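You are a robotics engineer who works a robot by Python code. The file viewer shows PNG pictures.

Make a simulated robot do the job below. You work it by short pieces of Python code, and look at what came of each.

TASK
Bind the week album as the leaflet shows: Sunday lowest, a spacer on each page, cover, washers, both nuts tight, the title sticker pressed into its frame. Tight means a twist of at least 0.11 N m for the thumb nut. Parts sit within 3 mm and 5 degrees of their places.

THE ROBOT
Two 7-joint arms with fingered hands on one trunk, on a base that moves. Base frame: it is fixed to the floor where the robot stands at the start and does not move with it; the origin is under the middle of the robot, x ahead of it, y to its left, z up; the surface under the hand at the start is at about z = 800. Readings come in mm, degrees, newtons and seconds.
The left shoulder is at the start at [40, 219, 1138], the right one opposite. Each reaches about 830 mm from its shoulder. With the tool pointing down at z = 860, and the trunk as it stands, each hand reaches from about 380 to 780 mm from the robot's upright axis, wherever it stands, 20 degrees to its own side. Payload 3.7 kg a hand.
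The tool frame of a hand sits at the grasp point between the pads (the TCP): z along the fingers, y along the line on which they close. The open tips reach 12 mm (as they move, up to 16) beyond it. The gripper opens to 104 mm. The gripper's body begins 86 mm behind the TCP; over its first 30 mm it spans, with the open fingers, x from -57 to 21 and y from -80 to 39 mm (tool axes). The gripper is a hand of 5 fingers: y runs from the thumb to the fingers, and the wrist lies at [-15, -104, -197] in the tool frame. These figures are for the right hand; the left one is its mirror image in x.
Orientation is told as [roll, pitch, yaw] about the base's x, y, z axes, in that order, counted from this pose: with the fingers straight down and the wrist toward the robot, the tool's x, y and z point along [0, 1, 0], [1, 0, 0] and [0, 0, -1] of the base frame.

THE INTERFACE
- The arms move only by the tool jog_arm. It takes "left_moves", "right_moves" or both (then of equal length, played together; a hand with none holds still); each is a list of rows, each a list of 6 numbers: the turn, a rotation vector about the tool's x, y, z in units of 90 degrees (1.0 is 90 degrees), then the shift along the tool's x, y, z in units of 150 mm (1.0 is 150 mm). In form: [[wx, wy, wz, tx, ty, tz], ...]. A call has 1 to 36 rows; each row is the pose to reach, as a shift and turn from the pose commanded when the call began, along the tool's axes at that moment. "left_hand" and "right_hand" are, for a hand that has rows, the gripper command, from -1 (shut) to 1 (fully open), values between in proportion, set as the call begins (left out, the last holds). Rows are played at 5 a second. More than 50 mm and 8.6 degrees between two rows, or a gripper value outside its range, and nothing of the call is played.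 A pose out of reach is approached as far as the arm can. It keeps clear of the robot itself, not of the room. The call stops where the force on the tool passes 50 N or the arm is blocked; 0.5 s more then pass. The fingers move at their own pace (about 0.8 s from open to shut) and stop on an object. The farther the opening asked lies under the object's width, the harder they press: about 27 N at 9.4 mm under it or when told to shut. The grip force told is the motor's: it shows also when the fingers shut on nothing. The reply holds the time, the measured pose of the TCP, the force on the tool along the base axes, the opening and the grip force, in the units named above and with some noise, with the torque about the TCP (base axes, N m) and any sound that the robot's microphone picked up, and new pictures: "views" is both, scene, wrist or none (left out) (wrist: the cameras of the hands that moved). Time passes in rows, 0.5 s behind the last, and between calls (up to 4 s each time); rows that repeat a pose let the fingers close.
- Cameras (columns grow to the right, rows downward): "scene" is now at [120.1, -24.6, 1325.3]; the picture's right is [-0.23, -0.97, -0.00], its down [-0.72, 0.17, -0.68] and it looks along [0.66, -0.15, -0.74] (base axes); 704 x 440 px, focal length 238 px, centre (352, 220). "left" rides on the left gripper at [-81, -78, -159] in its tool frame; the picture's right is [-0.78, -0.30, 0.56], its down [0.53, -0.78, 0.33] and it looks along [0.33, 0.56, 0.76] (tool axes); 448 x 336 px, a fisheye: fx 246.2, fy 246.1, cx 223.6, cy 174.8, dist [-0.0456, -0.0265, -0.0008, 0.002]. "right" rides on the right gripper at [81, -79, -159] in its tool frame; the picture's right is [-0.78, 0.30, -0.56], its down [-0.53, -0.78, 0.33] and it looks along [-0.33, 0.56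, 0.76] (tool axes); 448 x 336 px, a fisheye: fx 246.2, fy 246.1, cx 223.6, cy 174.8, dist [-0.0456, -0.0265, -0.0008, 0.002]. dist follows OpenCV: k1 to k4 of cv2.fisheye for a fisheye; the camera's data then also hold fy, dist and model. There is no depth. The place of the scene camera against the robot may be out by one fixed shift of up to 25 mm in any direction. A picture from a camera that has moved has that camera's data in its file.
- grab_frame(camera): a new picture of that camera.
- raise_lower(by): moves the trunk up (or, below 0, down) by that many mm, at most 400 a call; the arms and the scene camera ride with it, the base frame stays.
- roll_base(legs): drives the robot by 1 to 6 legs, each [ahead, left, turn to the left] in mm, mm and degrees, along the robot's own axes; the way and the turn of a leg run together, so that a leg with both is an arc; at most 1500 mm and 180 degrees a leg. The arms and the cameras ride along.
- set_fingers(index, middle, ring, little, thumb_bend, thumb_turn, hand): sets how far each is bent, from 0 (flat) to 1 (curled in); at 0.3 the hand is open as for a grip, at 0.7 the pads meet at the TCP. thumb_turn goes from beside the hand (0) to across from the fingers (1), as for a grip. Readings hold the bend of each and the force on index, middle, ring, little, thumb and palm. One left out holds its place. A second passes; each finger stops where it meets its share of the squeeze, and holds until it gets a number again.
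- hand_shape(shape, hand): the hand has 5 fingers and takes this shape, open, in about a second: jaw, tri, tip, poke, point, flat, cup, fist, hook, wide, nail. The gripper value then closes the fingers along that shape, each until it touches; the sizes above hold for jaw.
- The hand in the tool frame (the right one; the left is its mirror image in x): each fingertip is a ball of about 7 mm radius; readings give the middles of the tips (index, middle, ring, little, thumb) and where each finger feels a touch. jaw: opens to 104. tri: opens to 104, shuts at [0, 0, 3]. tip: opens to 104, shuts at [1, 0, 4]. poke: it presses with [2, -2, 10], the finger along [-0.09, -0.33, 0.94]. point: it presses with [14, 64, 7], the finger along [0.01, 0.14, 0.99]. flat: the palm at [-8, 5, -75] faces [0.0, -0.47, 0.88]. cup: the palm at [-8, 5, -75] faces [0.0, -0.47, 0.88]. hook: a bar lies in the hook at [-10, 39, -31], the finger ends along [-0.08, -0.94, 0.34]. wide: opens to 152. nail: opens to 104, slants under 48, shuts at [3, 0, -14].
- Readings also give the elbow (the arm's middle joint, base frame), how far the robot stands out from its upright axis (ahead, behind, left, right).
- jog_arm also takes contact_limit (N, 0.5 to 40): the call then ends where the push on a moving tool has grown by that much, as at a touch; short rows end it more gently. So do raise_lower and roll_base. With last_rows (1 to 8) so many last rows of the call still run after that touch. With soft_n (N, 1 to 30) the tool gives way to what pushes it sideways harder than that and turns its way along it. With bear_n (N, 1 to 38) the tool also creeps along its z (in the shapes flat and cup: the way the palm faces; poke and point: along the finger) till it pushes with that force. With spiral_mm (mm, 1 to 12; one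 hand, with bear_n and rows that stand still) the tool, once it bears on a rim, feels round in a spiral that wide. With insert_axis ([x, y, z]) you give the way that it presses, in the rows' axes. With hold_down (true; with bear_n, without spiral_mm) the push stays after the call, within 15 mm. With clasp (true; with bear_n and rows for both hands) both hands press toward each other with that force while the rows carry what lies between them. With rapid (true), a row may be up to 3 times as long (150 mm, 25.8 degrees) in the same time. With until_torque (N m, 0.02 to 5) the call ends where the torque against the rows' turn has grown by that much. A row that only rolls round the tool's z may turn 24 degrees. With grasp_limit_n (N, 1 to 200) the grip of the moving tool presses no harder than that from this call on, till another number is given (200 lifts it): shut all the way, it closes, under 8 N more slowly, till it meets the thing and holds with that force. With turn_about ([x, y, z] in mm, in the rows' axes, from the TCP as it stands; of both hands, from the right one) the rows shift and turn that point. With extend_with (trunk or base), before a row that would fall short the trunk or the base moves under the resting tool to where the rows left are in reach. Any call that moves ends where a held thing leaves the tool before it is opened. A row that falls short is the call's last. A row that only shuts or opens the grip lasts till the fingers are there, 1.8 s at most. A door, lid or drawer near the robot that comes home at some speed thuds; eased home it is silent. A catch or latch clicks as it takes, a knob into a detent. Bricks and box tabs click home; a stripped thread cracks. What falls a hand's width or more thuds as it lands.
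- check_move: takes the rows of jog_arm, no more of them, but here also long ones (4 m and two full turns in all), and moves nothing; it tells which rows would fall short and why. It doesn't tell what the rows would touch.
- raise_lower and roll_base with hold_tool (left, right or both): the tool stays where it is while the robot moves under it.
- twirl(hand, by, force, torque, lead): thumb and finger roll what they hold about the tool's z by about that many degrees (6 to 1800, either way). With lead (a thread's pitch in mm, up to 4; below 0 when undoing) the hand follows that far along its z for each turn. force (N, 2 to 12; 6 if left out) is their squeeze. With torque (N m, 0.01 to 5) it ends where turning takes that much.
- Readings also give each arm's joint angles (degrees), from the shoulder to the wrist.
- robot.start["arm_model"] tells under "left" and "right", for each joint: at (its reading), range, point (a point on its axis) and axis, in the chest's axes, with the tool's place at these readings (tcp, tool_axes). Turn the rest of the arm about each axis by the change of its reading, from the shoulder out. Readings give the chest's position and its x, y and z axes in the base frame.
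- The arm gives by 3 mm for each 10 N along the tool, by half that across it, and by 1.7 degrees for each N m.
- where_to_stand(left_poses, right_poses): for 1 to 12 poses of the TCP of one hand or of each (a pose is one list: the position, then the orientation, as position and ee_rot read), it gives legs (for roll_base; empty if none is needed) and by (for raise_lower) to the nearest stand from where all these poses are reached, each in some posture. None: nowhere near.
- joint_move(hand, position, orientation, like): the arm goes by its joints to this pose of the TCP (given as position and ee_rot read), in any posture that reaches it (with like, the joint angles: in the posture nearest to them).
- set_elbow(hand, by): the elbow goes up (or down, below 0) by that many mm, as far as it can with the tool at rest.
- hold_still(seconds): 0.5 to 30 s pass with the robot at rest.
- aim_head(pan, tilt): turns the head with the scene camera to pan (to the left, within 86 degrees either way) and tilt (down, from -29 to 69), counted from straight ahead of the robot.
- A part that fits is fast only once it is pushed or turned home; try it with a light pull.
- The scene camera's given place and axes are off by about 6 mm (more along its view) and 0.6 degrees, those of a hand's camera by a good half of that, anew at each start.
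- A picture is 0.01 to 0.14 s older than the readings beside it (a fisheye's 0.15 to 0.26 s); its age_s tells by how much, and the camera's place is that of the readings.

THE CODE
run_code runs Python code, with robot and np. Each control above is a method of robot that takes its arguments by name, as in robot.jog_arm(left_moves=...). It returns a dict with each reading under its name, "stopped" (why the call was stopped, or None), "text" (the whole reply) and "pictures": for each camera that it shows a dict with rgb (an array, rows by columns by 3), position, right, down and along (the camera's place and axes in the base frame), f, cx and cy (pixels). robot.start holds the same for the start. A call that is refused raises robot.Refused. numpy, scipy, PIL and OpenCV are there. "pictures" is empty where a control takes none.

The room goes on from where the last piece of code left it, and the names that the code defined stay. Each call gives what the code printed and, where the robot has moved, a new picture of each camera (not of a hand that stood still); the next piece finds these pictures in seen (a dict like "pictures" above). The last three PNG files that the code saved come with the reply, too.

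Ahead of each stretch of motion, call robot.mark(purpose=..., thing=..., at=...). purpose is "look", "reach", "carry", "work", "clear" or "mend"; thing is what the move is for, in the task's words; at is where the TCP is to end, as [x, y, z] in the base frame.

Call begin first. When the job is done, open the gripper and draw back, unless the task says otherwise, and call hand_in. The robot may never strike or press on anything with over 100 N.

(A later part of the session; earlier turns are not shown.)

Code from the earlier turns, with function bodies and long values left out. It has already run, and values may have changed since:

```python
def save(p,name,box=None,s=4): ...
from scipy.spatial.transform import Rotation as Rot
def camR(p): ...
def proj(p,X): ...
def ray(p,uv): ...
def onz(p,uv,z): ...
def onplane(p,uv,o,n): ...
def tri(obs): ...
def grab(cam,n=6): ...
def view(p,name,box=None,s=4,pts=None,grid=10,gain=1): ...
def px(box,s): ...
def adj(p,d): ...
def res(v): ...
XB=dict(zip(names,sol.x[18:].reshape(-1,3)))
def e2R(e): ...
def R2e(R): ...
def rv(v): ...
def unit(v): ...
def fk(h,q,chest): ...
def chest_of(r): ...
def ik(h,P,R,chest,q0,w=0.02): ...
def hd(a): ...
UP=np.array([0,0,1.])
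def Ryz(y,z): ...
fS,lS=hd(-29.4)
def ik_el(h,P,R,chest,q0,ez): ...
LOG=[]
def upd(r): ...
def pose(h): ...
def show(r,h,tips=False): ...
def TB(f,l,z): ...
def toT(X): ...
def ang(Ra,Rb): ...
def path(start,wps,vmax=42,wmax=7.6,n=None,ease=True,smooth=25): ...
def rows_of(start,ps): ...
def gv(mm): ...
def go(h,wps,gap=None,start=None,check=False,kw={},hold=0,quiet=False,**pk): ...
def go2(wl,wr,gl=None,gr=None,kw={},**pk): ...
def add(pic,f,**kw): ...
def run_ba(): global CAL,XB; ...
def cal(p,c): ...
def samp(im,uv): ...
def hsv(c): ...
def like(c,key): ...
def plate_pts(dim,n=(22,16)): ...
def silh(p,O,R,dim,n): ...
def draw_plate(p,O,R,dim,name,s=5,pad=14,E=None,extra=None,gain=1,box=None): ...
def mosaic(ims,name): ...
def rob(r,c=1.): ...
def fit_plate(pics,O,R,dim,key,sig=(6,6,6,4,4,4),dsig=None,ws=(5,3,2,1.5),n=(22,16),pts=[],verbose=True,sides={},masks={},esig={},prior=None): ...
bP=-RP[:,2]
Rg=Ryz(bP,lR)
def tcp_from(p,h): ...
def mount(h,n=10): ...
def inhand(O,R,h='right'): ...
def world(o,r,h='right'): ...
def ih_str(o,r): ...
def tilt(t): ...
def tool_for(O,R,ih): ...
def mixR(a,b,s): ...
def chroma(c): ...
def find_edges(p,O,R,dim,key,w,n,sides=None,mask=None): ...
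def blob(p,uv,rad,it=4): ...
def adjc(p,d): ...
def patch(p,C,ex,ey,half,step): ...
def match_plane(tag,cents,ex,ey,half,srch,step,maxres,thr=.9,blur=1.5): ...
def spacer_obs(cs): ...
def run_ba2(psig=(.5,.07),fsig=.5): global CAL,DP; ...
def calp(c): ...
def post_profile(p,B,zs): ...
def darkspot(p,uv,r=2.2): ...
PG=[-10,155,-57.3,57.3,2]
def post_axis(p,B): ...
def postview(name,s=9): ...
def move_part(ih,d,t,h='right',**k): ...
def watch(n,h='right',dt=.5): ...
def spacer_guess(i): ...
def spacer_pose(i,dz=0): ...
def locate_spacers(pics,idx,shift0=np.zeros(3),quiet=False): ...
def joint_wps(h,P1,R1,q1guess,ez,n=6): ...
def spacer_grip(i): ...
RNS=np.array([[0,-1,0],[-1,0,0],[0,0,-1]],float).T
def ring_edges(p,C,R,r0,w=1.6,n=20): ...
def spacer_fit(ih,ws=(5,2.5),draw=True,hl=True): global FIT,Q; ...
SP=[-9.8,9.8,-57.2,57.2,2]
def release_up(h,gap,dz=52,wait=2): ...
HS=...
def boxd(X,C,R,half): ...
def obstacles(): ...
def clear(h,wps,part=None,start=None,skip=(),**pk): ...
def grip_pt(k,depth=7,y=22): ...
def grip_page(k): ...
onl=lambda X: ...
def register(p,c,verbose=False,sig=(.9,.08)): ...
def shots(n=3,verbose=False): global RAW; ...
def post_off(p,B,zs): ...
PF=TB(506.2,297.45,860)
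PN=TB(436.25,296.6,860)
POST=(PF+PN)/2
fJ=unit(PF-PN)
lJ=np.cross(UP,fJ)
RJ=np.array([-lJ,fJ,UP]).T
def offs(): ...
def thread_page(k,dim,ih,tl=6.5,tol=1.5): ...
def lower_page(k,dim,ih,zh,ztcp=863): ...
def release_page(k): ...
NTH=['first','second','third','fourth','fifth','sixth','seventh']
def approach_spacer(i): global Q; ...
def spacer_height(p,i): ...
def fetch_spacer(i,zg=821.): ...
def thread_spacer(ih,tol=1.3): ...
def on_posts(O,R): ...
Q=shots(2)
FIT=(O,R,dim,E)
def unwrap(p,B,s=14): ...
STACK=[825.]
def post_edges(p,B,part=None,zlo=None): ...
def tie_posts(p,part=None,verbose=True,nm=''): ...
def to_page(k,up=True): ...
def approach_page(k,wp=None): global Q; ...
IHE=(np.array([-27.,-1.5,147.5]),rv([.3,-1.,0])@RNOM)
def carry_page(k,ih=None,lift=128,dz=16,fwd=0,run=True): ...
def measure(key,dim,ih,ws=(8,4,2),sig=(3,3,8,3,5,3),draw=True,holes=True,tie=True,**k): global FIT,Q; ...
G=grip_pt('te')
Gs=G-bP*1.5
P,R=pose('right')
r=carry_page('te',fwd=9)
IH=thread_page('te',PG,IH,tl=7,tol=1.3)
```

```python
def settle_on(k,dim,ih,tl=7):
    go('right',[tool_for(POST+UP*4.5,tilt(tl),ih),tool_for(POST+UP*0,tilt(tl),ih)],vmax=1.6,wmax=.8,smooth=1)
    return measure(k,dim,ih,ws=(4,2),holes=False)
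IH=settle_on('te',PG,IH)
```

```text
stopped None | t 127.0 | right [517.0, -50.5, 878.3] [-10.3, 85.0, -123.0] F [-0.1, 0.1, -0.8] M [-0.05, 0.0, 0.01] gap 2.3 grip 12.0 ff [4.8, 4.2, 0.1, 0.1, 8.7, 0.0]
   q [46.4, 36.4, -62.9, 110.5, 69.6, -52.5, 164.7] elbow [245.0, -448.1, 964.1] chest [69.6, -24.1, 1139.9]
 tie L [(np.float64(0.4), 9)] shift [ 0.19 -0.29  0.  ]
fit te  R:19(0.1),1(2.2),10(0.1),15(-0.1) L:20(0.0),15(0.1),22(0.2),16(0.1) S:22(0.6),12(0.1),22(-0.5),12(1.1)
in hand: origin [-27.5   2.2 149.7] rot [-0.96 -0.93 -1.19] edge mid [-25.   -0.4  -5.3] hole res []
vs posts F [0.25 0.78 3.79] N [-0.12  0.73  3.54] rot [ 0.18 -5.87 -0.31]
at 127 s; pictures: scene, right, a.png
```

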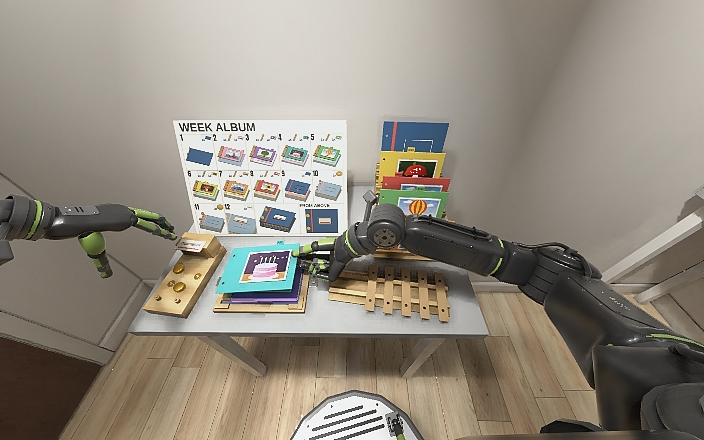

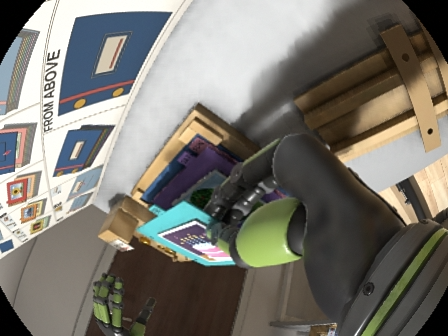

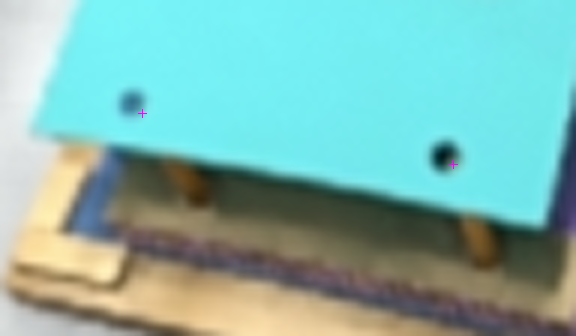

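```python
r=go('right',[tool_for(POST+UP*3-fJ*.5,tilt(6),IH),tool_for(POST+UP*-3-fJ*.5,tilt(6.5),IH)],vmax=1.6,wmax=.8,smooth=1)
IH=measure('te',PG,IH,ws=(5,3,2),holes=False)
```

```text
stopped None | t 128.3 | right [516.8, -51.2, 872.4] [-10.0, 84.5, -122.6] F [0.0, 0.1, -0.4] M [-0.03, 0.04, 0.04] gap 2.3 grip 11.9 ff [4.7, 4.3, 0.0, 0.1, 8.7, 0.0]
   q [46.2, 36.1, -63.3, 109.8, 69.7, -52.6, 164.0] elbow [247.7, -445.6, 962.0] chest [69.5, -24.1, 1139.9]
 tie L none
fit te  R:19(0.2),2(1.5),10(-0.1),15(0.1) L:20(0.0),14(0.3),22(0.2),16(0.1) S:20(0.1),13(-0.1),22(0.2),16(0.2)
in hand: origin [-27.9   3.9 150.8] rot [-2.06 -0.85 -1.3 ] edge mid [-25.7  -1.7  -4.1] hole res []
vs posts F [ 0.19  0.08 -5.15] N [-0.12  0.04 -5.44] rot [ 0.22 -7.48 -0.26]
at 128 s; pictures: scene, right, a.png
```

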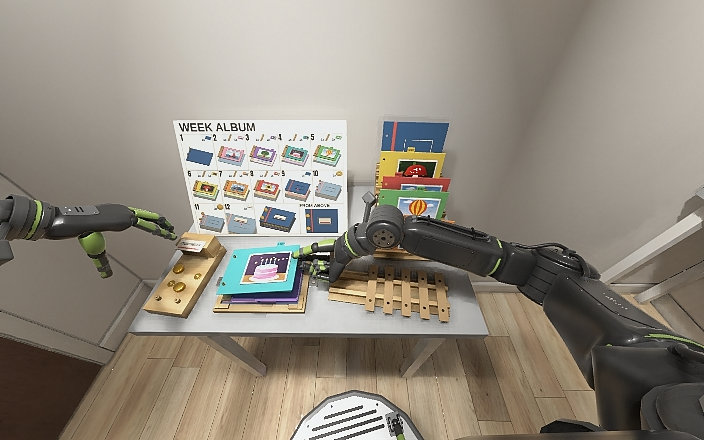

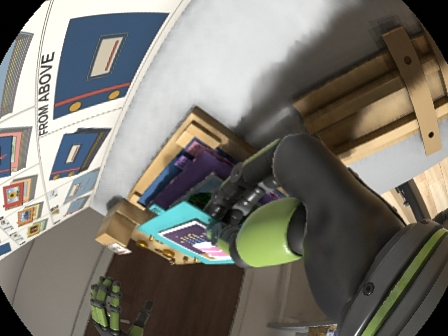

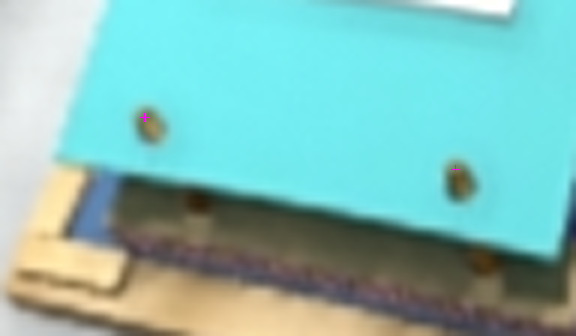

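```python
IH=lower_page('te',PG,IH,-28,866); F,N=offs()
if max(F[2],N[2])<-20:
    r=release_page('te')
    a=approach_spacer(2)
    print(spacer_height(cal(RAW['R'],'R'),2))
    mosaic([a,view(Q['L'],None,(250,20,400,175),3,grid=0)],'a.png')
else: postview('a.png',6)
```

```text
stopped None | t 129.9 | right [518.2, -47.7, 866.5] [-6.1, 78.3, -118.6] F [-0.1, -2.0, 0.1] M [-0.02, 0.0, 0.01] gap 1.9 grip 12.1 ff [4.5, 5.0, 0.1, 0.0, 9.4, 0.0]
   q [49.7, 33.6, -65.0, 108.9, 67.9, -59.5, 168.2] elbow [264.5, -435.6, 968.2] chest [69.5, -24.3, 1139.9]
tilt 13.800000000000011
 tie L [(np.float64(0.75), 23), (np.float64(0.5), 19)] shift [ 0.52 -0.32  0.  ]
fit te  R:18(0.0),-,10(0.1),16(0.0) L:19(0.1),14(0.1),22(0.1),16(0.1) S:20(-0.2),12(0.4),22(0.4),16(0.1)
in hand: origin [-27.6  -2.6 149.5] rot [ 1.19 -1.01 -1.03] edge mid [-24.8   0.6  -5.4] hole res []
vs posts F [ -0.92   0.07 -20.8 ] N [ -0.96   0.03 -20.29] rot [ -0.42 -10.43   0.01]
stopped None | t 131.5 | right [508.5, -71.4, 871.3] [-6.0, 78.3, -118.6] F [-0.6, -0.1, -0.3] M [0.0, 0.0, -0.02] gap 16.5 grip 0.1 ff [0.0, 0.1, 0.1, 0.0, 0.0, 0.0]
   q [48.8, 38.0, -63.4, 111.8, 70.2, -59.4, 166.5] elbow [250.9, -454.3, 974.9] chest [69.5, -24.3, 1139.9]
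24 rows; clearance (mm,row,point): {'or': (11.6, 14, 9), 'sprack': (8.4, 23, 0)}
stopped None | t 136.8 | right [449.4, -214.9, 837.5] [-0.2, 0.0, 60.5] F [1.2, 0.1, 0.3] M [0.02, 0.02, -0.03] gap 26.8 grip 0.0 ff [0.0, 0.1, 0.0, 0.1, 0.0, 0.1]
   q [58.5, 56.7, -72.3, 116.7, 79.0, -53.0, -14.0] elbow [202.5, -523.2, 1046.5] chest [69.7, -24.4, 1138.7]
rack moved [ 0.07 -0.71 -0.24] [('R', 'sp2F', array([-1.1, -0.7])), ('R', 'sp2N', array([0.3, 0.9])), ('R', 'sp3F', array([-1.7, -0.1])), ('R', 'sp3N', array([0.2, 0.3])), ('R', 'sp4F', array([-0.7, -0. ])), ('R', 'sp4N', array([-0.1,  0. ]))] 6
to go (tool) [-0.54 -0.46 17.1 ]
[np.float64(821.5000000000026), np.float64(821.2000000000025), np.float64(818.5000000000019)]
at 137 s; pictures: scene, right, a.png
```

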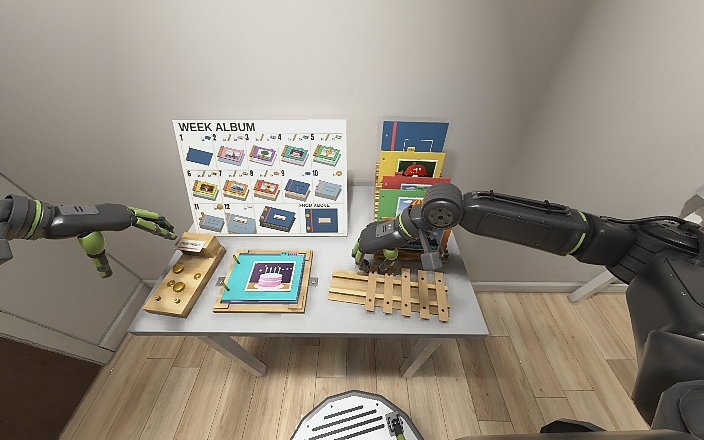

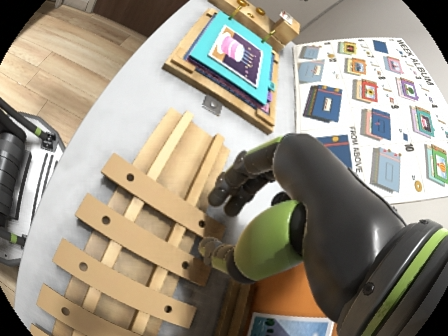

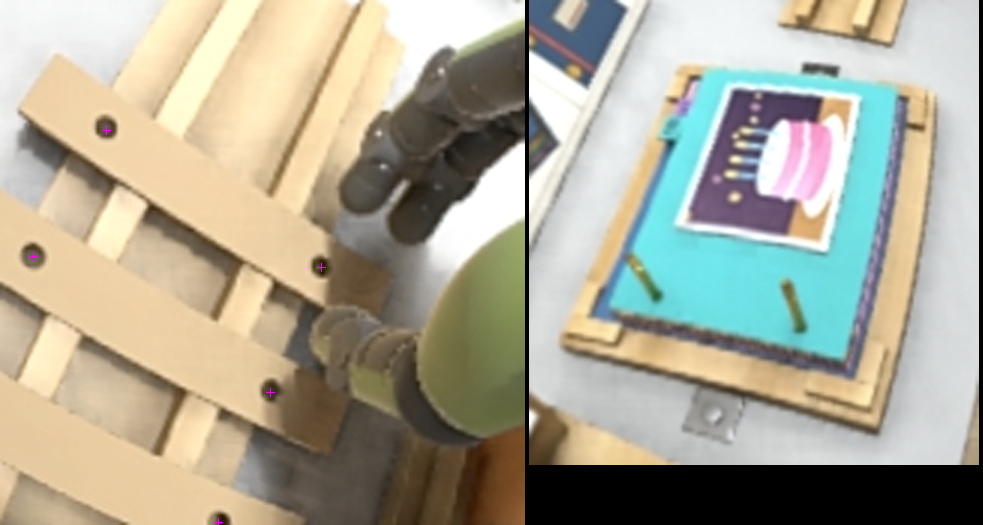

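```python
def lying(k,dim,z,pics):
    O,R,d,E=fit_plate(pics,np.r_[POST[:2],z],RJ,dim,k,sig=(1,1,4,1.5,1.5,.5),ws=(4,2,1.5),prior=on_posts,verbose=False,n=(22,16) if k!='sp' else (6,24))
    print('lying',k,'z',O[2].round(1),'xy',(RJ.T@(O-POST))[:2],'rot',np.degrees(Rot.from_matrix(RJ.T@R).as_rotvec())); return O,R
STACK[0]=lying('te',PG,827,dict(L=Q['L'],R=Q['R']))[0][2]
def spacer_fit(ih,ws=(5,2.5),draw=True,hl=True):
    global Q,FIT
    Q=shots(); O,R=world(*ih); roll=lambda O,R:[(np.degrees(Rot.from_matrix(inhand(O,R)[1]@RNS.T).as_rotvec())[0]-2)/2.5]
    O,R,dim,E=fit_plate(dict(R=Q['R'],L=Q['L']),O,R,SP,'sp',sig=(2,2,2,3,3,3),ws=ws,n=(6,24),verbose=False,prior=roll)
    for c in 'RL': Q[c]=tie_posts(Q[c],(O,R,SP),nm=c)
    pics=dict(R=Q['R'],L=Q['L'])
    O,R,dim,E=fit_plate(pics,O,R,SP,'sp',sig=(2,2,2,3,3,3),ws=(2,),n=(6,24),verbose=False,prior=roll)
    RE=[(c,y,e) for c in 'RL' for y in ((35,-35) if c=='R' else (-35,)) for e in ring_edges(pics[c],O+R@[0,y,0],R,3.0)] if hl else []
    def pri(O,R): return roll(O,R)+[float(rob((proj(pics[c],O+R@([0,y,0]+e[0]*3.0))[0]-e[1])@e[2]/.6)) for c,y,e in RE]
    O,R,dim,E=fit_plate(pics,O,R,SP,'sp',sig=(2,2,2,3,3,3),ws=(1.5,),n=(6,24),prior=pri); FIT=(O,R,dim,E)
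    ih=inhand(O,R); print('in hand',ih[0],np.degrees(Rot.from_matrix(ih[1]@RNS.T).as_rotvec()))
    print('vs posts F',offs()[0],'N',offs()[1],'rot',np.degrees(Rot.from_matrix(RJ.T@R).as_rotvec()))
    if draw: mosaic([draw_plate(Q[c],O,R,dim,None,E=E[c],s=s,extra=[PF,PN],pad=14,gain=1.2) for c,s in (('L',4),('R',3))],'a.png')
    return ih
IHSE=(np.array([42.,-2.3,3.]),rv([2,-.5,-.7])@RNS)
def fetch_spacer(i,zg=823.6):
    G,Rsp=spacer_grip(i); G[2]=zg
    r=go('right',[(G,Rsp)],vmax=5,kw=dict(contact_limit=3))
    if r['stopped'] and pose('right')[0][2]>zg+1.5: return None
    r=upd(robot.jog_arm(right_moves=[[0]*6]*2,right_hand=-1,grasp_limit_n=10)); show(r,'right',True); print(r.get('right_touch'))
    if not 13<r['right_finger_gap']<22: return None
    ih=inhand(*spacer_guess(i)); ih=(np.r_[ih[0][0],IHSE[0][1:]],IHSE[1])
    P,R=pose('right'); Pt,Rt=tool_for(POST+UP*12,tilt(1),ih)
    robot.mark(purpose='carry',thing=NTH[i]+' spacer',at=[float(x) for x in Pt])
    ps=[(P+UP*3,R),(P+UP*12,R)]
    ps+=path(ps[-1],[(P+UP*45+lJ*10-fJ*6,R),(P+UP*70+lJ*60-fJ*8,mixR(R,Rt,.3)),(Pt+UP*16-lJ*18,Rt),(Pt,Rt)],vmax=36,smooth=14)
    r=upd(robot.jog_arm(right_moves=rows_of((P,R),ps))); show(r,'right'); print(r['right_fingertips'])
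    return spacer_fit(ih)
IHs=fetch_spacer(2)
```

```text
lying te z 827.7 xy [-0.35  0.63] rot [-0.11 -0.33 -0.41]
stopped None | t 138.2 | right [450.5, -216.4, 823.1] [0.0, 0.1, 60.0] F [0.4, -0.1, 0.3] M [-0.01, 0.04, 0.06] gap 26.8 grip 0.2 ff [0.0, 0.0, 0.0, 0.0, 0.1, 0.0]
   q [56.9, 56.4, -72.9, 115.6, 77.6, -51.6, -14.3] elbow [200.8, -519.3, 1042.0] chest [69.6, -24.5, 1138.8]
stopped stopped in row 2 (right hand): the held thing left the tool; the commanded pose is now the measured one | t 140.1 | right [450.5, -216.2, 823.3] [0.0, 0.1, 60.0] F [-0.1, 0.0, 0.2] M [0.03, -0.01, 0.0] gap 0.0 grip 3.2 ff [0.2, 0.0, 0.1, 0.1, 0.1, 0.0]
   q [56.9, 56.4, -72.9, 115.6, 77.6, -51.6, -14.3] elbow [200.8, -519.3, 1042.0] chest [69.6, -24.5, 1138.8]
   tips [[8.6, 5.3, 3.9], [-8.4, 3.3, 3.9], [-24.9, -7.5, -55.0], [-36.0, -8.1, -62.3], [-0.1, -7.1, 3.5]] bend [0.7, 0.71, 0.95, 0.96, 0.71, 1.0]
None
at 140 s; pictures: scene, right
```

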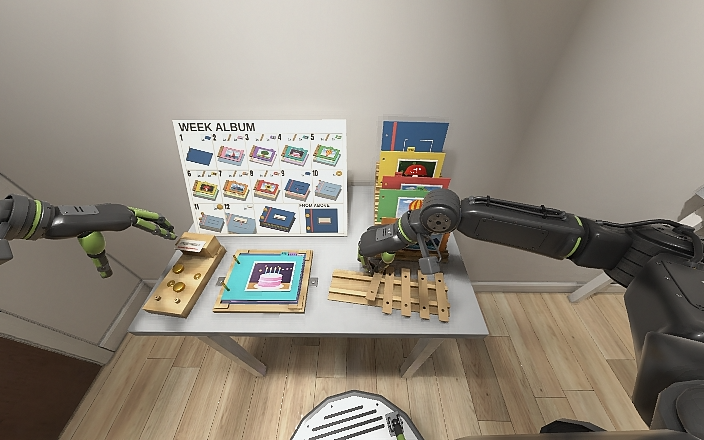

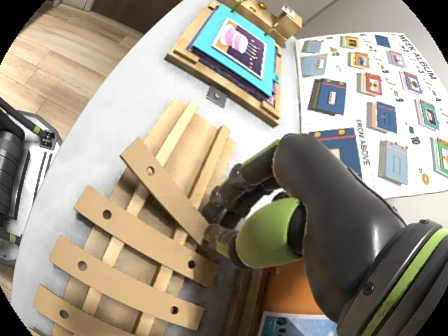

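```python
Q=shots(2); p=cal(RAW['R'],'R')
mosaic([view(p,None,(95,120,270,300),4,grid=0,gain=1.4,pts=proj(p,[XB[f'sp{j}{s}'] for j in range(2,7) for s in 'FN'])),view(Q['S'],None,(345,235,425,325),7,grid=0)],'a.png')
print(LOG[-1]['text'][-600:])
```

```text
], [-36.0, -8.1, -62.3], [-0.1, -7.1, 3.5]]
right_joint angles: [56.9, 56.4, -72.9, 115.6, 77.6, -51.6, -14.3]
right_elbow: [200.8, -519.3, 1042.0]
right joints allow a turn about the tool's z of: [100.0, -180.0]
trunk travel left (down, up): [-377.0, 95.0]
robot x, y, heading: [63.7, -26.7, -8.3]
stands out: [567.0, 358.0, 577.0, 543.0]
chest position: [69.6, -24.5, 1138.8]
chest axes: [[0.9899, -0.142, -0.0016], [0.142, 0.9899, -0.0006], [0.0016, 0.0004, 1.0]]
head pan, tilt: [-13.1, 47.2]
stopped in row 2 (right hand): the held thing left the tool; the commanded pose is now the measured one
at 140 s; pictures: a.png
```

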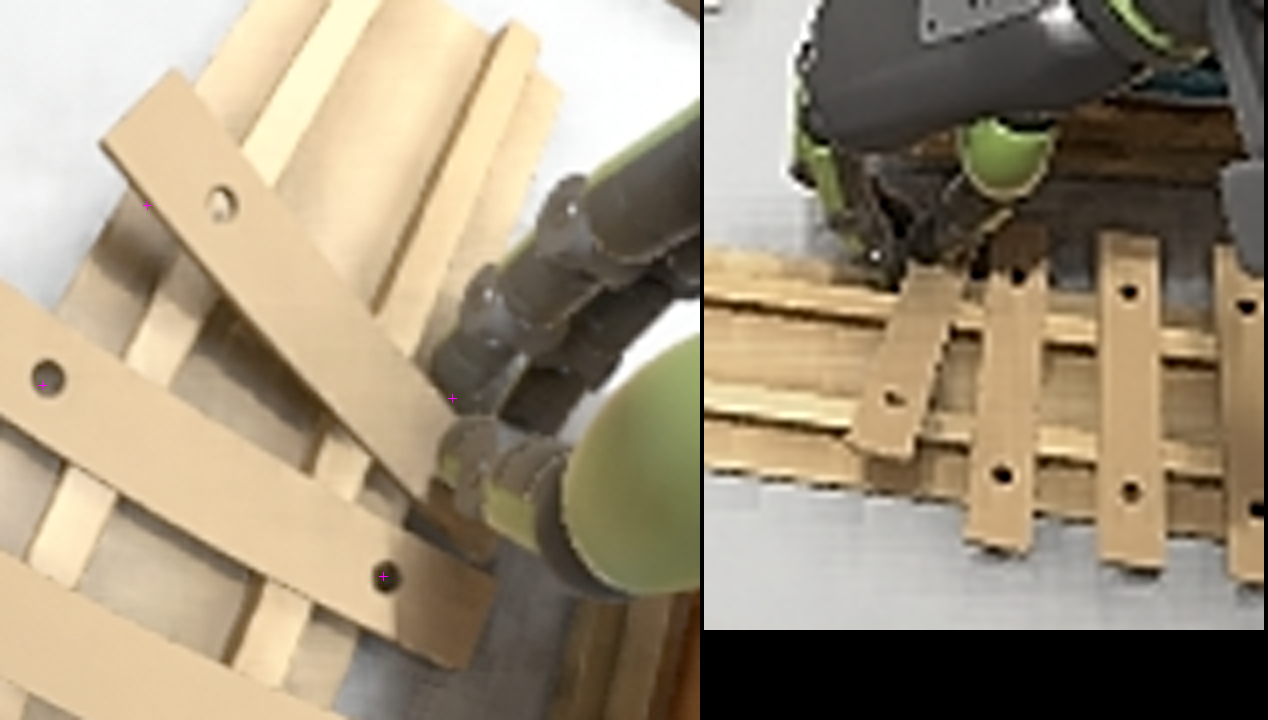

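```python
P,R=pose('right'); robot.mark(purpose='mend',thing='third spacer',at=[float(x) for x in P+UP*16])
r=go('right',[(P+UP*16,R)],vmax=3.5)
Q=shots(2); p=cal(RAW['R'],'R')
view(p,'a.png',(95,120,270,300),4,grid=20,gain=1.4,pts=proj(p,[XB[f'sp{j}{s}'] for j in range(2,7) for s in 'FN']))
```

```text
stopped None | t 141.7 | right [450.2, -215.4, 838.2] [0.0, 0.1, 60.0] F [0.1, -0.2, 0.5] M [0.01, 0.0, 0.02] gap 0.0 grip 9.7 ff [0.0, 0.0, 0.1, 0.1, 0.0, 0.1]
   q [58.4, 56.7, -71.9, 116.7, 78.9, -53.3, -13.4] elbow [204.2, -522.8, 1044.4] chest [69.6, -24.5, 1138.8]
at 142 s; pictures: scene, right, a.png
```

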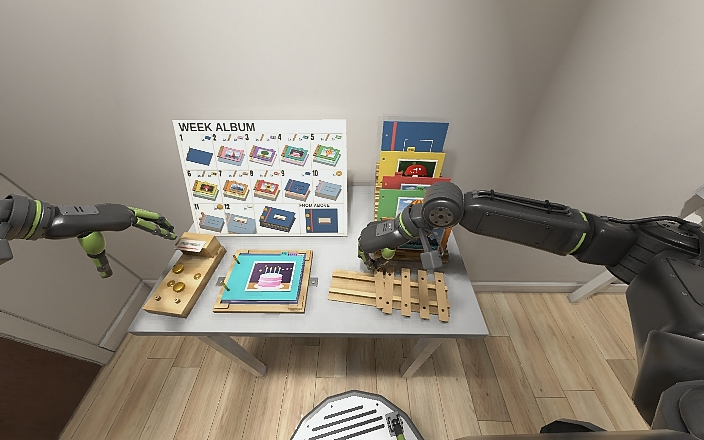

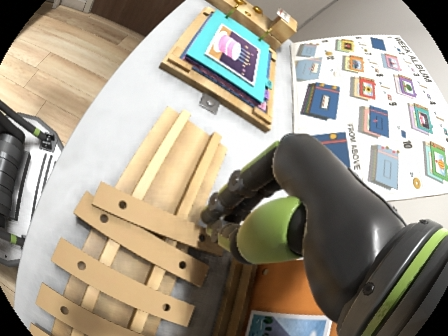

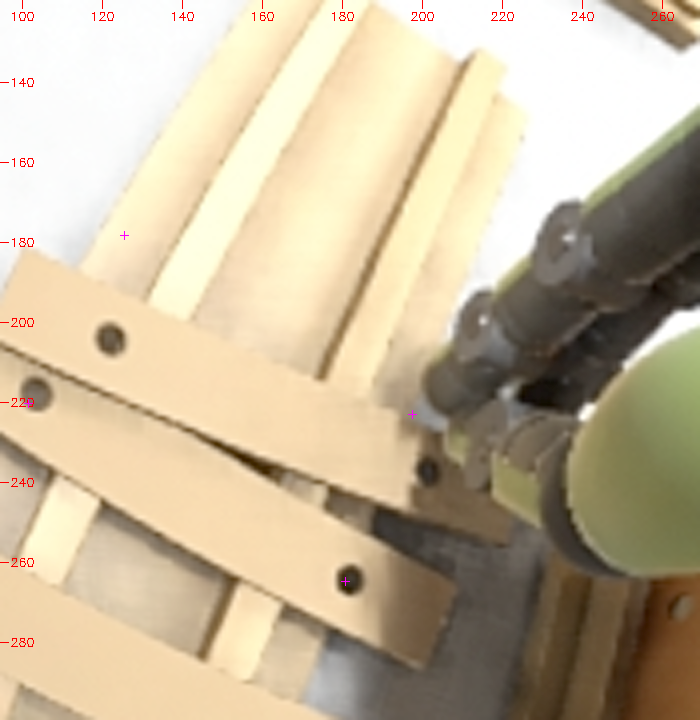

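```python
locate_spacers(dict(R=p),range(3,6))
f=px((95,120),4); hN=blob(p,f(110,339),4.2)[0]; hF=darkspot(p,f(428,469),3.)
for zN,zF in [(820,817.5),(819.5,818),(821,818)]:
    N_,F_=onz(p,[hN],zN)[0],onz(p,[hF],zF)[0]; print(np.linalg.norm(N_-F_))
N_,F_=onz(p,[hN],819.5)[0],onz(p,[hF],817.5)[0]; y=unit(F_-N_); x=unit(np.cross(y,UP)); Rk=np.array([x,y,np.cross(x,y)]).T; Ok=(N_+F_)/2
O3,R3_=spacer_guess(3); print('in neighbour frame: N',R3_.T@(N_-O3),'F',R3_.T@(F_-O3))
for ys in (35,41.5,46,50,57): print(ys,'right edge',R3_.T@(Ok+Rk@[10,ys,0]-O3))
print(toT(Ok+Rk@[0,57,0]),R2e(Ryz(-x,-UP)))
```

```text
rack moved [1.5  0.21 0.02] [('R', 'sp3F', array([ 0.1, -0.2])), ('R', 'sp3N', array([-0.1,  2.4])), ('R', 'sp4F', array([-0.9,  0.7])), ('R', 'sp4N', array([0.2, 1.1])), ('R', 'sp5N', array([-0. , -0.1]))] 5
71.89102954026879
71.56239146794354
71.76168791917583
in neighbour frame: N [-17.72 -28.38   2.15] F [-29.07  42.52   0.15]
35 right edge [-19.05  43.2    0.18]
41.5 right edge [-20.08  49.61  -0.  ]
46 right edge [-20.79  54.06  -0.13]
50 right edge [-21.42  58.    -0.24]
57 right edge [-22.53  64.91  -0.43]
[519.68 -39.83 816.91] [ 0.    0.   69.01]
at 142 s; pictures: none, as the robot has not moved
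```

```python
Rd=Ryz(-Rk[:,0],-UP); Rd=mixR(pose('right')[1],Rd,.5); A=Ok+Rk@[-1,0,0]; A[2]=831
robot.mark(purpose='mend',thing='third spacer',at=[float(x) for x in A+lS*26-fS*6])
r=go('right',[(A+UP*8,Rd),(A,Rd)],vmax=14,smooth=4)
P,R=pose('right'); rows=[[0.]*6]*4+rows_of((P,R),path((P,R),[(P+lS*26-fS*6,R)],vmax=5))
r=upd(robot.jog_arm(right_moves=rows,bear_n=2)); show(r,'right',True); print(r.get('right_touch'))
P,R=pose('right'); r=go('right',[(P+UP*8,R),(np.r_[(P+fS*38)[:2],839],R)],vmax=12,smooth=4,gap=None)
Q=shots(2); p=cal(RAW['R'],'R')
view(p,'a.png',(85,120,270,320),4,grid=20,gain=1.4,pts=proj(p,[XB[f'sp{j}{s}'] for j in range(3,7) for s in 'FN']))
```

```text
stopped None | t 143.7 | right [414.0, -211.0, 831.1] [0.0, 0.2, 64.3] F [0.2, -0.3, 1.9] M [0.0, -0.04, 0.0] gap 0.0 grip 9.2 ff [0.1, 0.0, 0.0, 0.0, 0.0, 0.0]
   q [55.9, 59.9, -72.6, 122.3, 78.5, -52.3, -15.7] elbow [184.5, -528.4, 1045.6] chest [69.3, -24.5, 1138.8]
stopped None | t 146.3 | right [420.8, -185.3, 828.0] [0.0, 0.2, 64.3] F [0.0, 0.1, -0.2] M [0.0, -0.03, 0.02] gap 0.0 grip 9.8 ff [0.0, 0.0, 0.0, 0.0, 0.0, 0.1]
   q [56.2, 54.8, -73.2, 121.4, 74.3, -53.7, -10.9] elbow [206.4, -516.1, 1032.1] chest [69.5, -24.4, 1138.8]
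   tips [[8.7, 2.5, 3.3], [-8.8, 2.1, 3.6], [-25.2, -3.3, -65.7], [-38.2, -5.4, -69.8], [0.6, -3.7, 2.1]] bend [0.7, 0.71, 1.0, 1.0, 0.7, 1.0]
None
stopped None | t 148.0 | right [456.3, -202.9, 838.8] [-0.1, 0.2, 64.4] F [-0.5, -0.2, 0.1] M [0.01, 0.0, 0.0] gap 0.0 grip 9.9 ff [0.0, 0.0, 0.0, 0.0, 0.0, 0.1]
   q [58.7, 53.7, -71.2, 114.3, 81.5, -55.5, -18.5] elbow [214.1, -516.2, 1042.0] chest [69.7, -24.4, 1138.8]
at 148 s; pictures: scene, right, a.png
```

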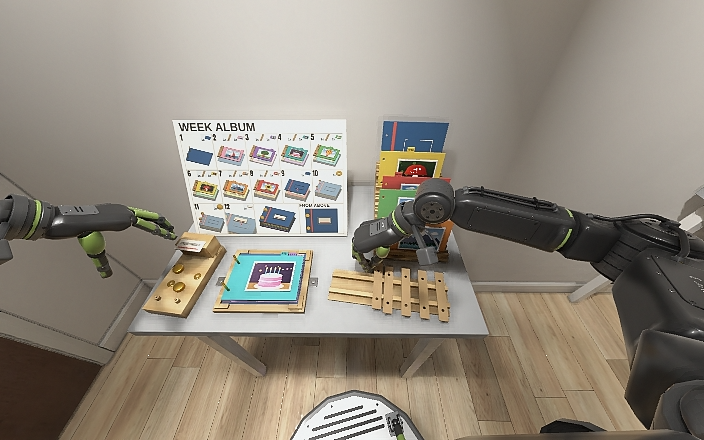

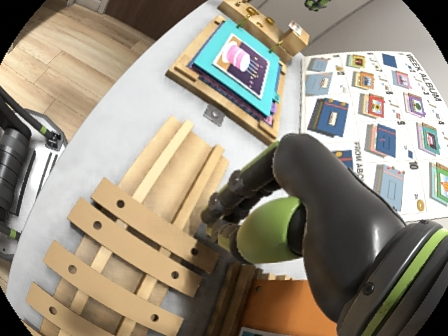

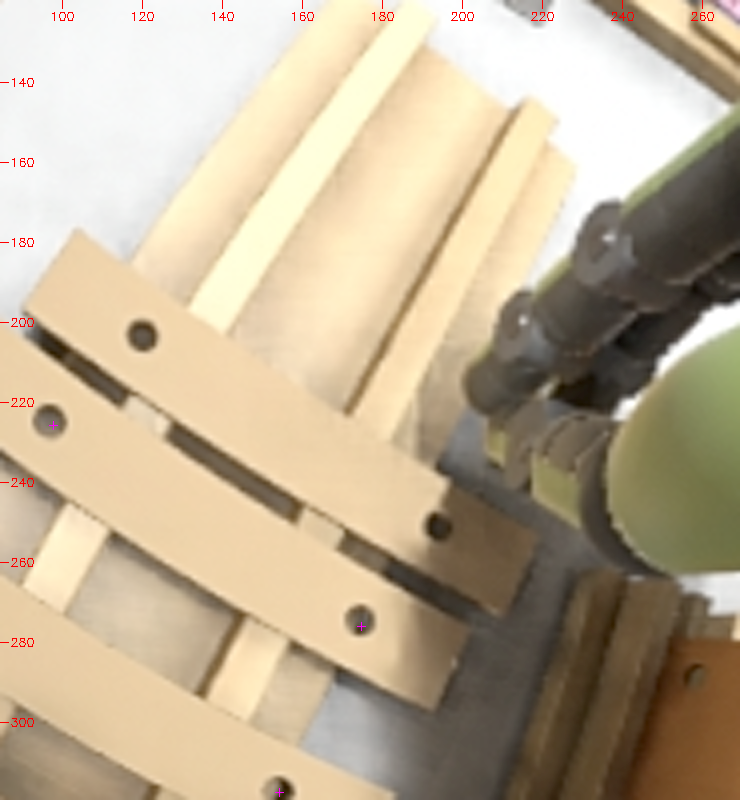

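```python
f=px((85,120),4); hN=blob(p,f(142,335),4.2)[0]; hF=darkspot(p,f(439,525),3.2)
N_,F_=onz(p,[hN,hF],817.5); print(np.linalg.norm(N_-F_),spacer_height(p,3)); y=unit(F_-N_); x=unit(np.cross(y,UP)); Rk=np.array([x,y,UP]).T; Ok=(N_+F_)/2
print('in neighbour frame: N',R3_.T@(N_-O3),'F',R3_.T@(F_-O3))
Rd=Ryz(-Rk[:,0],-UP); A=Ok+Rk@[2,-4,0]; A[2]=833
robot.mark(purpose='mend',thing='third spacer',at=[float(x) for x in A+lS*24-fS*4])
r=go('right',[(A+UP*5,Rd),(A,Rd)],vmax=14,smooth=3)
r=go('right',[(A-UP*7,Rd)],n=5,ease=False,kw=dict(contact_limit=3)); print(r.get('right_touch'))
```

```text
70.46299276569054 [np.float64(818.5000000000019), np.float64(820.1000000000023)]
in neighbour frame: N [-24.75 -30.19   0.15] F [-26.41  40.26   0.15]
stopped None | t 149.4 | right [407.9, -211.0, 833.3] [-0.1, -0.2, 61.3] F [0.5, 0.5, 0.1] M [0.01, 0.0, -0.01] gap 0.0 grip 9.6 ff [0.1, 0.1, 0.0, 0.0, 0.0, 0.0]
   q [54.1, 61.2, -71.4, 125.1, 74.9, -51.8, -10.4] elbow [177.9, -532.7, 1044.8] chest [69.5, -24.5, 1138.8]
stopped stopped in row 5 (right hand): the force on the tool changed by as much as was asked; the commanded pose now lies on the row's line, as far along as the tool got | t 150.9 | right [406.9, -209.1, 829.2] [-0.1, -0.2, 61.3] F [0.5, -0.3, 1.1] M [-0.04, 0.03, 0.0] gap 0.0 grip 10.3 ff [0.1, 0.0, 0.0, 0.1, 0.1, 0.0]
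   q [53.7, 60.8, -71.5, 124.8, 74.3, -51.5, -10.4] elbow [180.1, -531.4, 1044.7] chest [69.4, -24.5, 1138.8]
None
at 151 s; pictures: scene, right
```

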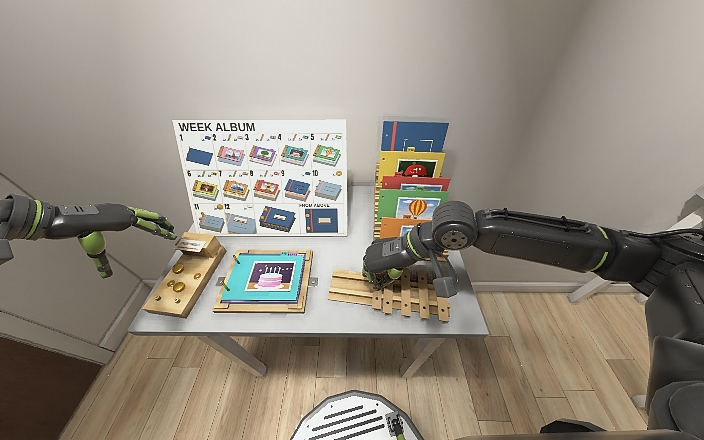

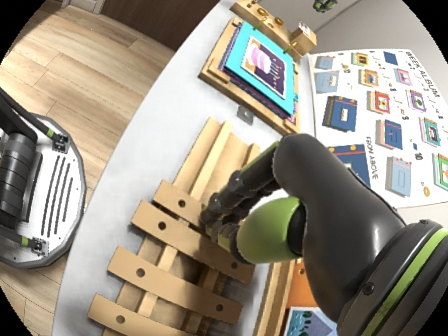

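```python
P,R=pose('right')
r=upd(robot.jog_arm(right_moves=[[0,0,0,0,0,1.5/150]])); show(r,'right'); print(r.get('right_touch'))
ff=sum(r['right_finger forces'][:5])
if ff<1.5:
    r=upd(robot.jog_arm(right_moves=[[0,0,0,0,0,1./150]])); show(r,'right'); print(r.get('right_touch')); ff=sum(r['right_finger forces'][:5])
if 1<ff<7:
    P,R=pose('right'); B=P+lS*24-fS*4
    r=go('right',[(B,R)],vmax=5); print(r.get('right_touch'))
    P,R=pose('right'); r=go('right',[(P+UP*8,R),(np.r_[(P+fS*44)[:2],839],R)],vmax=12,smooth=4)
    Q=shots(2); p=cal(RAW['R'],'R')
    view(p,'a.png',(85,120,270,320),4,grid=20,gain=1.4,pts=proj(p,[XB[f'sp{j}{s}'] for j in range(3,7) for s in 'FN']))
```

```text
stopped None | t 151.3 | right [406.9, -209.0, 829.0] [-0.2, -0.3, 61.3] F [-0.8, 0.8, 3.5] M [0.0, 0.01, 0.02] gap 0.0 grip 9.9 ff [0.1, 0.0, 0.1, 0.0, 0.0, 0.0]
   q [53.6, 60.8, -71.5, 124.8, 74.2, -51.4, -10.5] elbow [177.1, -531.2, 1043.3] chest [69.3, -24.4, 1138.8]
None
stopped None | t 151.7 | right [406.9, -208.9, 828.9] [-0.2, -0.3, 61.3] F [-0.8, 0.3, 4.3] M [0.03, 0.01, -0.01] gap 0.0 grip 10.2 ff [0.0, 0.1, 0.0, 0.1, 0.1, 0.1]
   q [53.5, 60.8, -71.5, 124.8, 74.2, -51.3, -10.5] elbow [177.1, -531.2, 1043.3] chest [69.2, -24.4, 1138.8]
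None
at 152 s; pictures: scene
```

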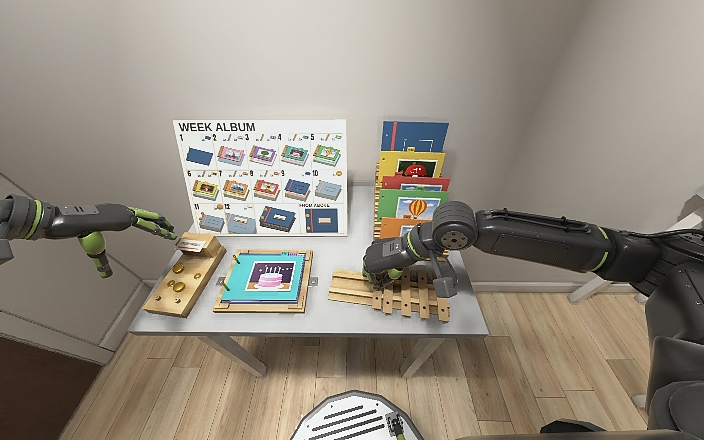

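```python
P,R=pose('right'); R0_=Ryz(-Rk[:,0],-UP); Rd=R0_@rv([-5,0,0])@rv([0,-3.5,0])
ti,tm,tt=np.array([8.1,57.5,3.1]),np.array([-9,59.8,4.2]),np.array([.4,-58.1,2.3]); print([(Rd@t)[2].round(1) for t in (ti,tm,tt)])
if (Rd@tt)[2]<(Rd@tm)[2]: Rd=R0_@rv([5,0,0])@rv([0,-3.5,0])
if abs((Rd@ti)[2]-(Rd@tm)[2])>1: Rd=Rd@rv([0,7,0])
print([(Rd@t)[2].round(1) for t in (ti,tm,tt)])
C=Ok+Rk@[0,-1,0]; C[2]=818.4+6.6; A=C-Rd@(ti+tm)/2; print(toT(A))
clear('right',[(P+UP*9,R),(A+UP*8,Rd),(A+UP*3,Rd)],vmax=14,smooth=3)
r=go('right',[(P+UP*9,R),(A+UP*8,Rd),(A+UP*3,Rd)],vmax=14,wmax=3,smooth=3,gap=104); print(r['right_fingertips'])
r=go('right',[(A-UP*3,Rd)],n=5,ease=False,kw=dict(contact_limit=2.5)); print(r.get('right_touch'))
```

```text
[np.float64(1.4), np.float64(1.6), np.float64(-7.4)]
[np.float64(-8.6), np.float64(-8.8), np.float64(2.8)]
[452.63 -96.02 833.71]
7 rows; clearance (mm,row,point): {'sprack': (6.9, 6, 0), 'table': (24.9, 6, 0)}
stopped None | t 153.4 | right [383.8, -259.3, 834.5] [-3.3, 5.2, 61.3] F [-0.5, 0.0, 1.7] M [0.1, -0.03, 0.0] gap 103.9 grip 0.1 ff [0.0, 1.8, 0.1, 0.0, 0.0, 0.0]
   q [53.9, 69.1, -70.9, 129.1, 74.8, -54.4, -13.6] elbow [144.3, -549.5, 1068.3] chest [68.5, -25.1, 1139.5]
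[[9.5, 58.1, 2.9], [-9.5, 58.9, 4.2], [-24.9, -6.2, -55.4], [-36.3, -7.7, -62.2], [0.1, -59.9, 2.1]]
stopped stopped in row 4 (right hand): the force on the tool changed by as much as was asked; the commanded pose now lies on the row's line, as far along as the tool got | t 154.7 | right [383.1, -260.1, 834.1] [-3.3, 5.0, 61.3] F [-0.2, 0.3, 0.4] M [0.05, -0.05, 0.0] gap 103.9 grip 0.0 ff [0.0, 0.6, 0.0, 0.0, 0.0, 0.0]
   q [53.6, 69.4, -70.8, 129.2, 75.0, -54.0, -13.8] elbow [139.7, -548.9, 1062.9] chest [68.5, -25.1, 1139.5]
[None, [-5.2, 61.9, 11.8], None, None, None]
at 155 s; pictures: scene, right
```

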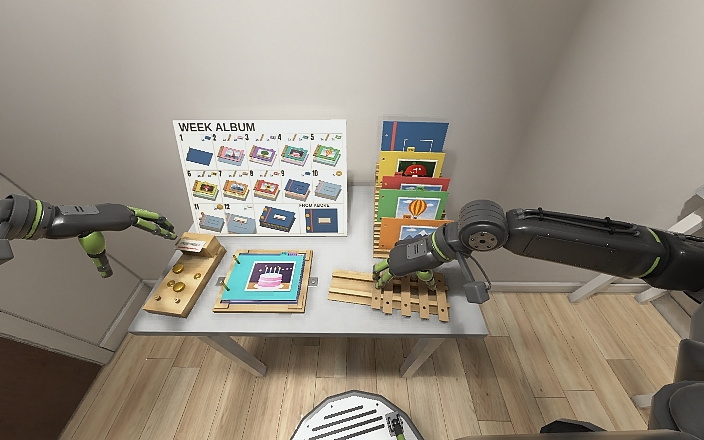

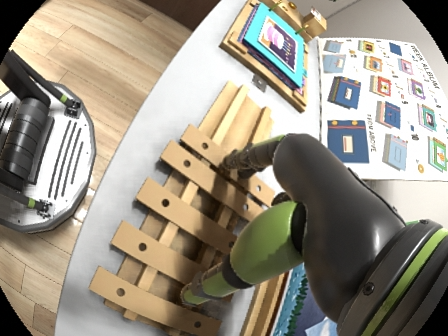

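```python
P,R=pose('right'); B=P-UP*1.3
r=go('right',[(B,R),(B+lS*24-fS*4,R)],vmax=5,smooth=.5); print(r.get('right_touch'))
Q=shots(2); p=cal(RAW['R'],'R')
view(p,'a.png',(140,80,300,250),4,grid=20,gain=1.4,pts=proj(p,[XB[f'sp{j}{s}'] for j in range(3,7) for s in 'FN']+[N_+lS*24-fS*4,F_+lS*24-fS*4]))
```

```text
stopped None | t 156.3 | right [391.7, -237.5, 833.6] [-3.3, 4.9, 61.2] F [-1.6, -0.8, 2.9] M [0.13, -0.11, 0.01] gap 103.9 grip 0.0 ff [0.0, 3.5, 0.0, 0.0, 0.0, 0.0]
   q [54.1, 64.6, -71.0, 128.9, 71.3, -56.2, -9.1] elbow [162.2, -539.8, 1054.7] chest [68.4, -25.0, 1139.5]
[None, [-4.1, 62.9, 10.9], None, None, None]
at 156 s; pictures: scene, right, a.png
```

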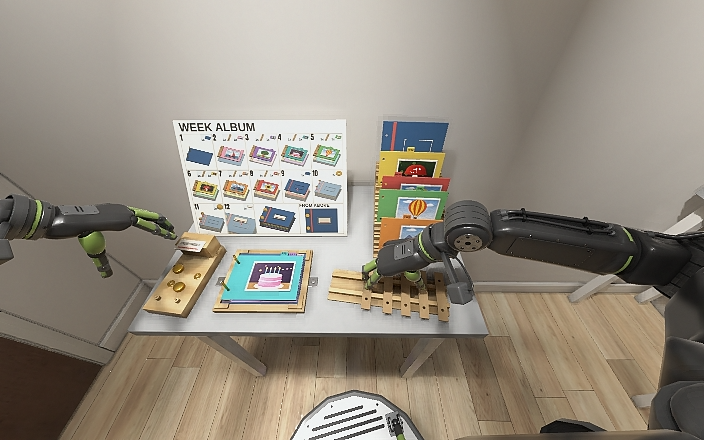

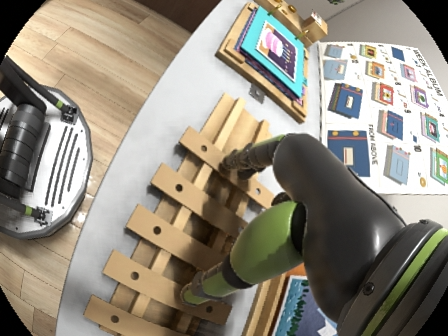

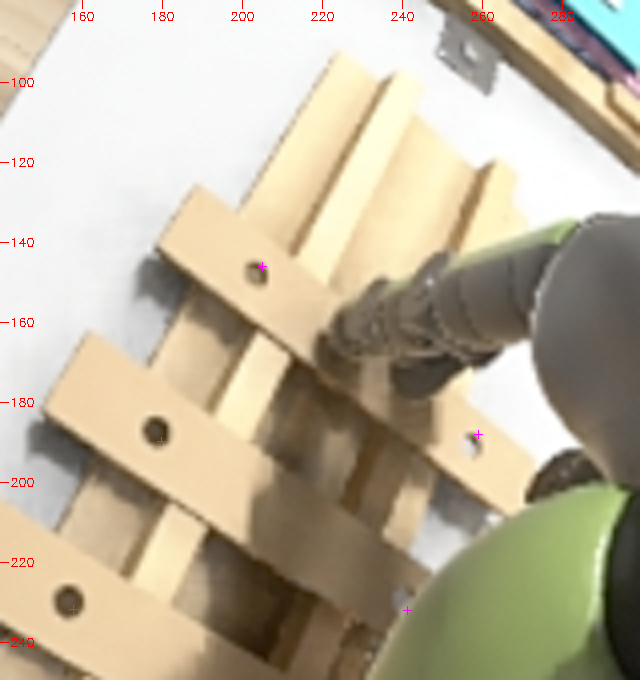

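```python
XB['sp2N']=N_+lS*22.5-fS*4; XB['sp2F']=F_+lS*22.5-fS*4
for k in XB:
    if k.startswith('sp'): XB[k][2]=817.5
def locate_one(p,i):
    uv=[]
    for s in 'FN':
        X=XB[f'sp{i}{s}']; u=proj(p,X)[0]; rad=np.linalg.norm(proj(p,X+3*p['right'])[0]-u); b=blob(p,u,rad+.5,10)[0]; uv.append(b)
    F,N=onz(p,uv,817.5); L=np.linalg.norm(F-N); print('spacer',i,'hole pitch',L.round(1),'moved',toT(F-XB[f'sp{i}F']),toT(N-XB[f'sp{i}N']))
    if abs(L-70)<3: XB[f'sp{i}F'],XB[f'sp{i}N']=F,N
G,Rsp=spacer_grip(2); P,R=pose('right')
robot.mark(purpose='reach',thing='third spacer',at=[float(x) for x in G])
r=go('right',[(P+UP*10,R),(G+UP*24,Rsp),(G+UP*16,Rsp)],vmax=18,wmax=3,smooth=4,gap=25)
p=cal(grab('right',2),'R'); locate_one(p,2); locate_one(p,3)
G,Rsp=spacer_grip(2); P,R=pose('right'); print(R.T@(G-P))
view(p,'a.png',(95,135,270,310),3,grid=0,gain=1.3,pts=proj(p,[XB[f'sp{j}{s}'] for j in range(2,7) for s in 'FN']))
```

```text
stopped None | t 158.2 | right [457.1, -206.9, 835.4] [-0.3, 0.1, 61.5] F [0.7, -0.8, -0.7] M [0.01, 0.02, 0.01] gap 38.4 grip 0.1 ff [0.1, 0.0, 0.0, 0.0, 0.0, 0.0]
   q [56.3, 53.8, -69.1, 115.0, 78.2, -55.5, -15.0] elbow [211.7, -515.4, 1035.4] chest [69.0, -24.9, 1139.5]
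spacer 2 hole pitch 71.3 moved [0.18 0.8  0.  ] [-0.54  1.41  0.  ]
spacer 3 hole pitch 70.5 moved [-1.38  2.06  0.  ] [-1.94  1.48  0.  ]
[ 0.53  0.55 15.  ]
at 158 s; pictures: scene, right, a.png
```

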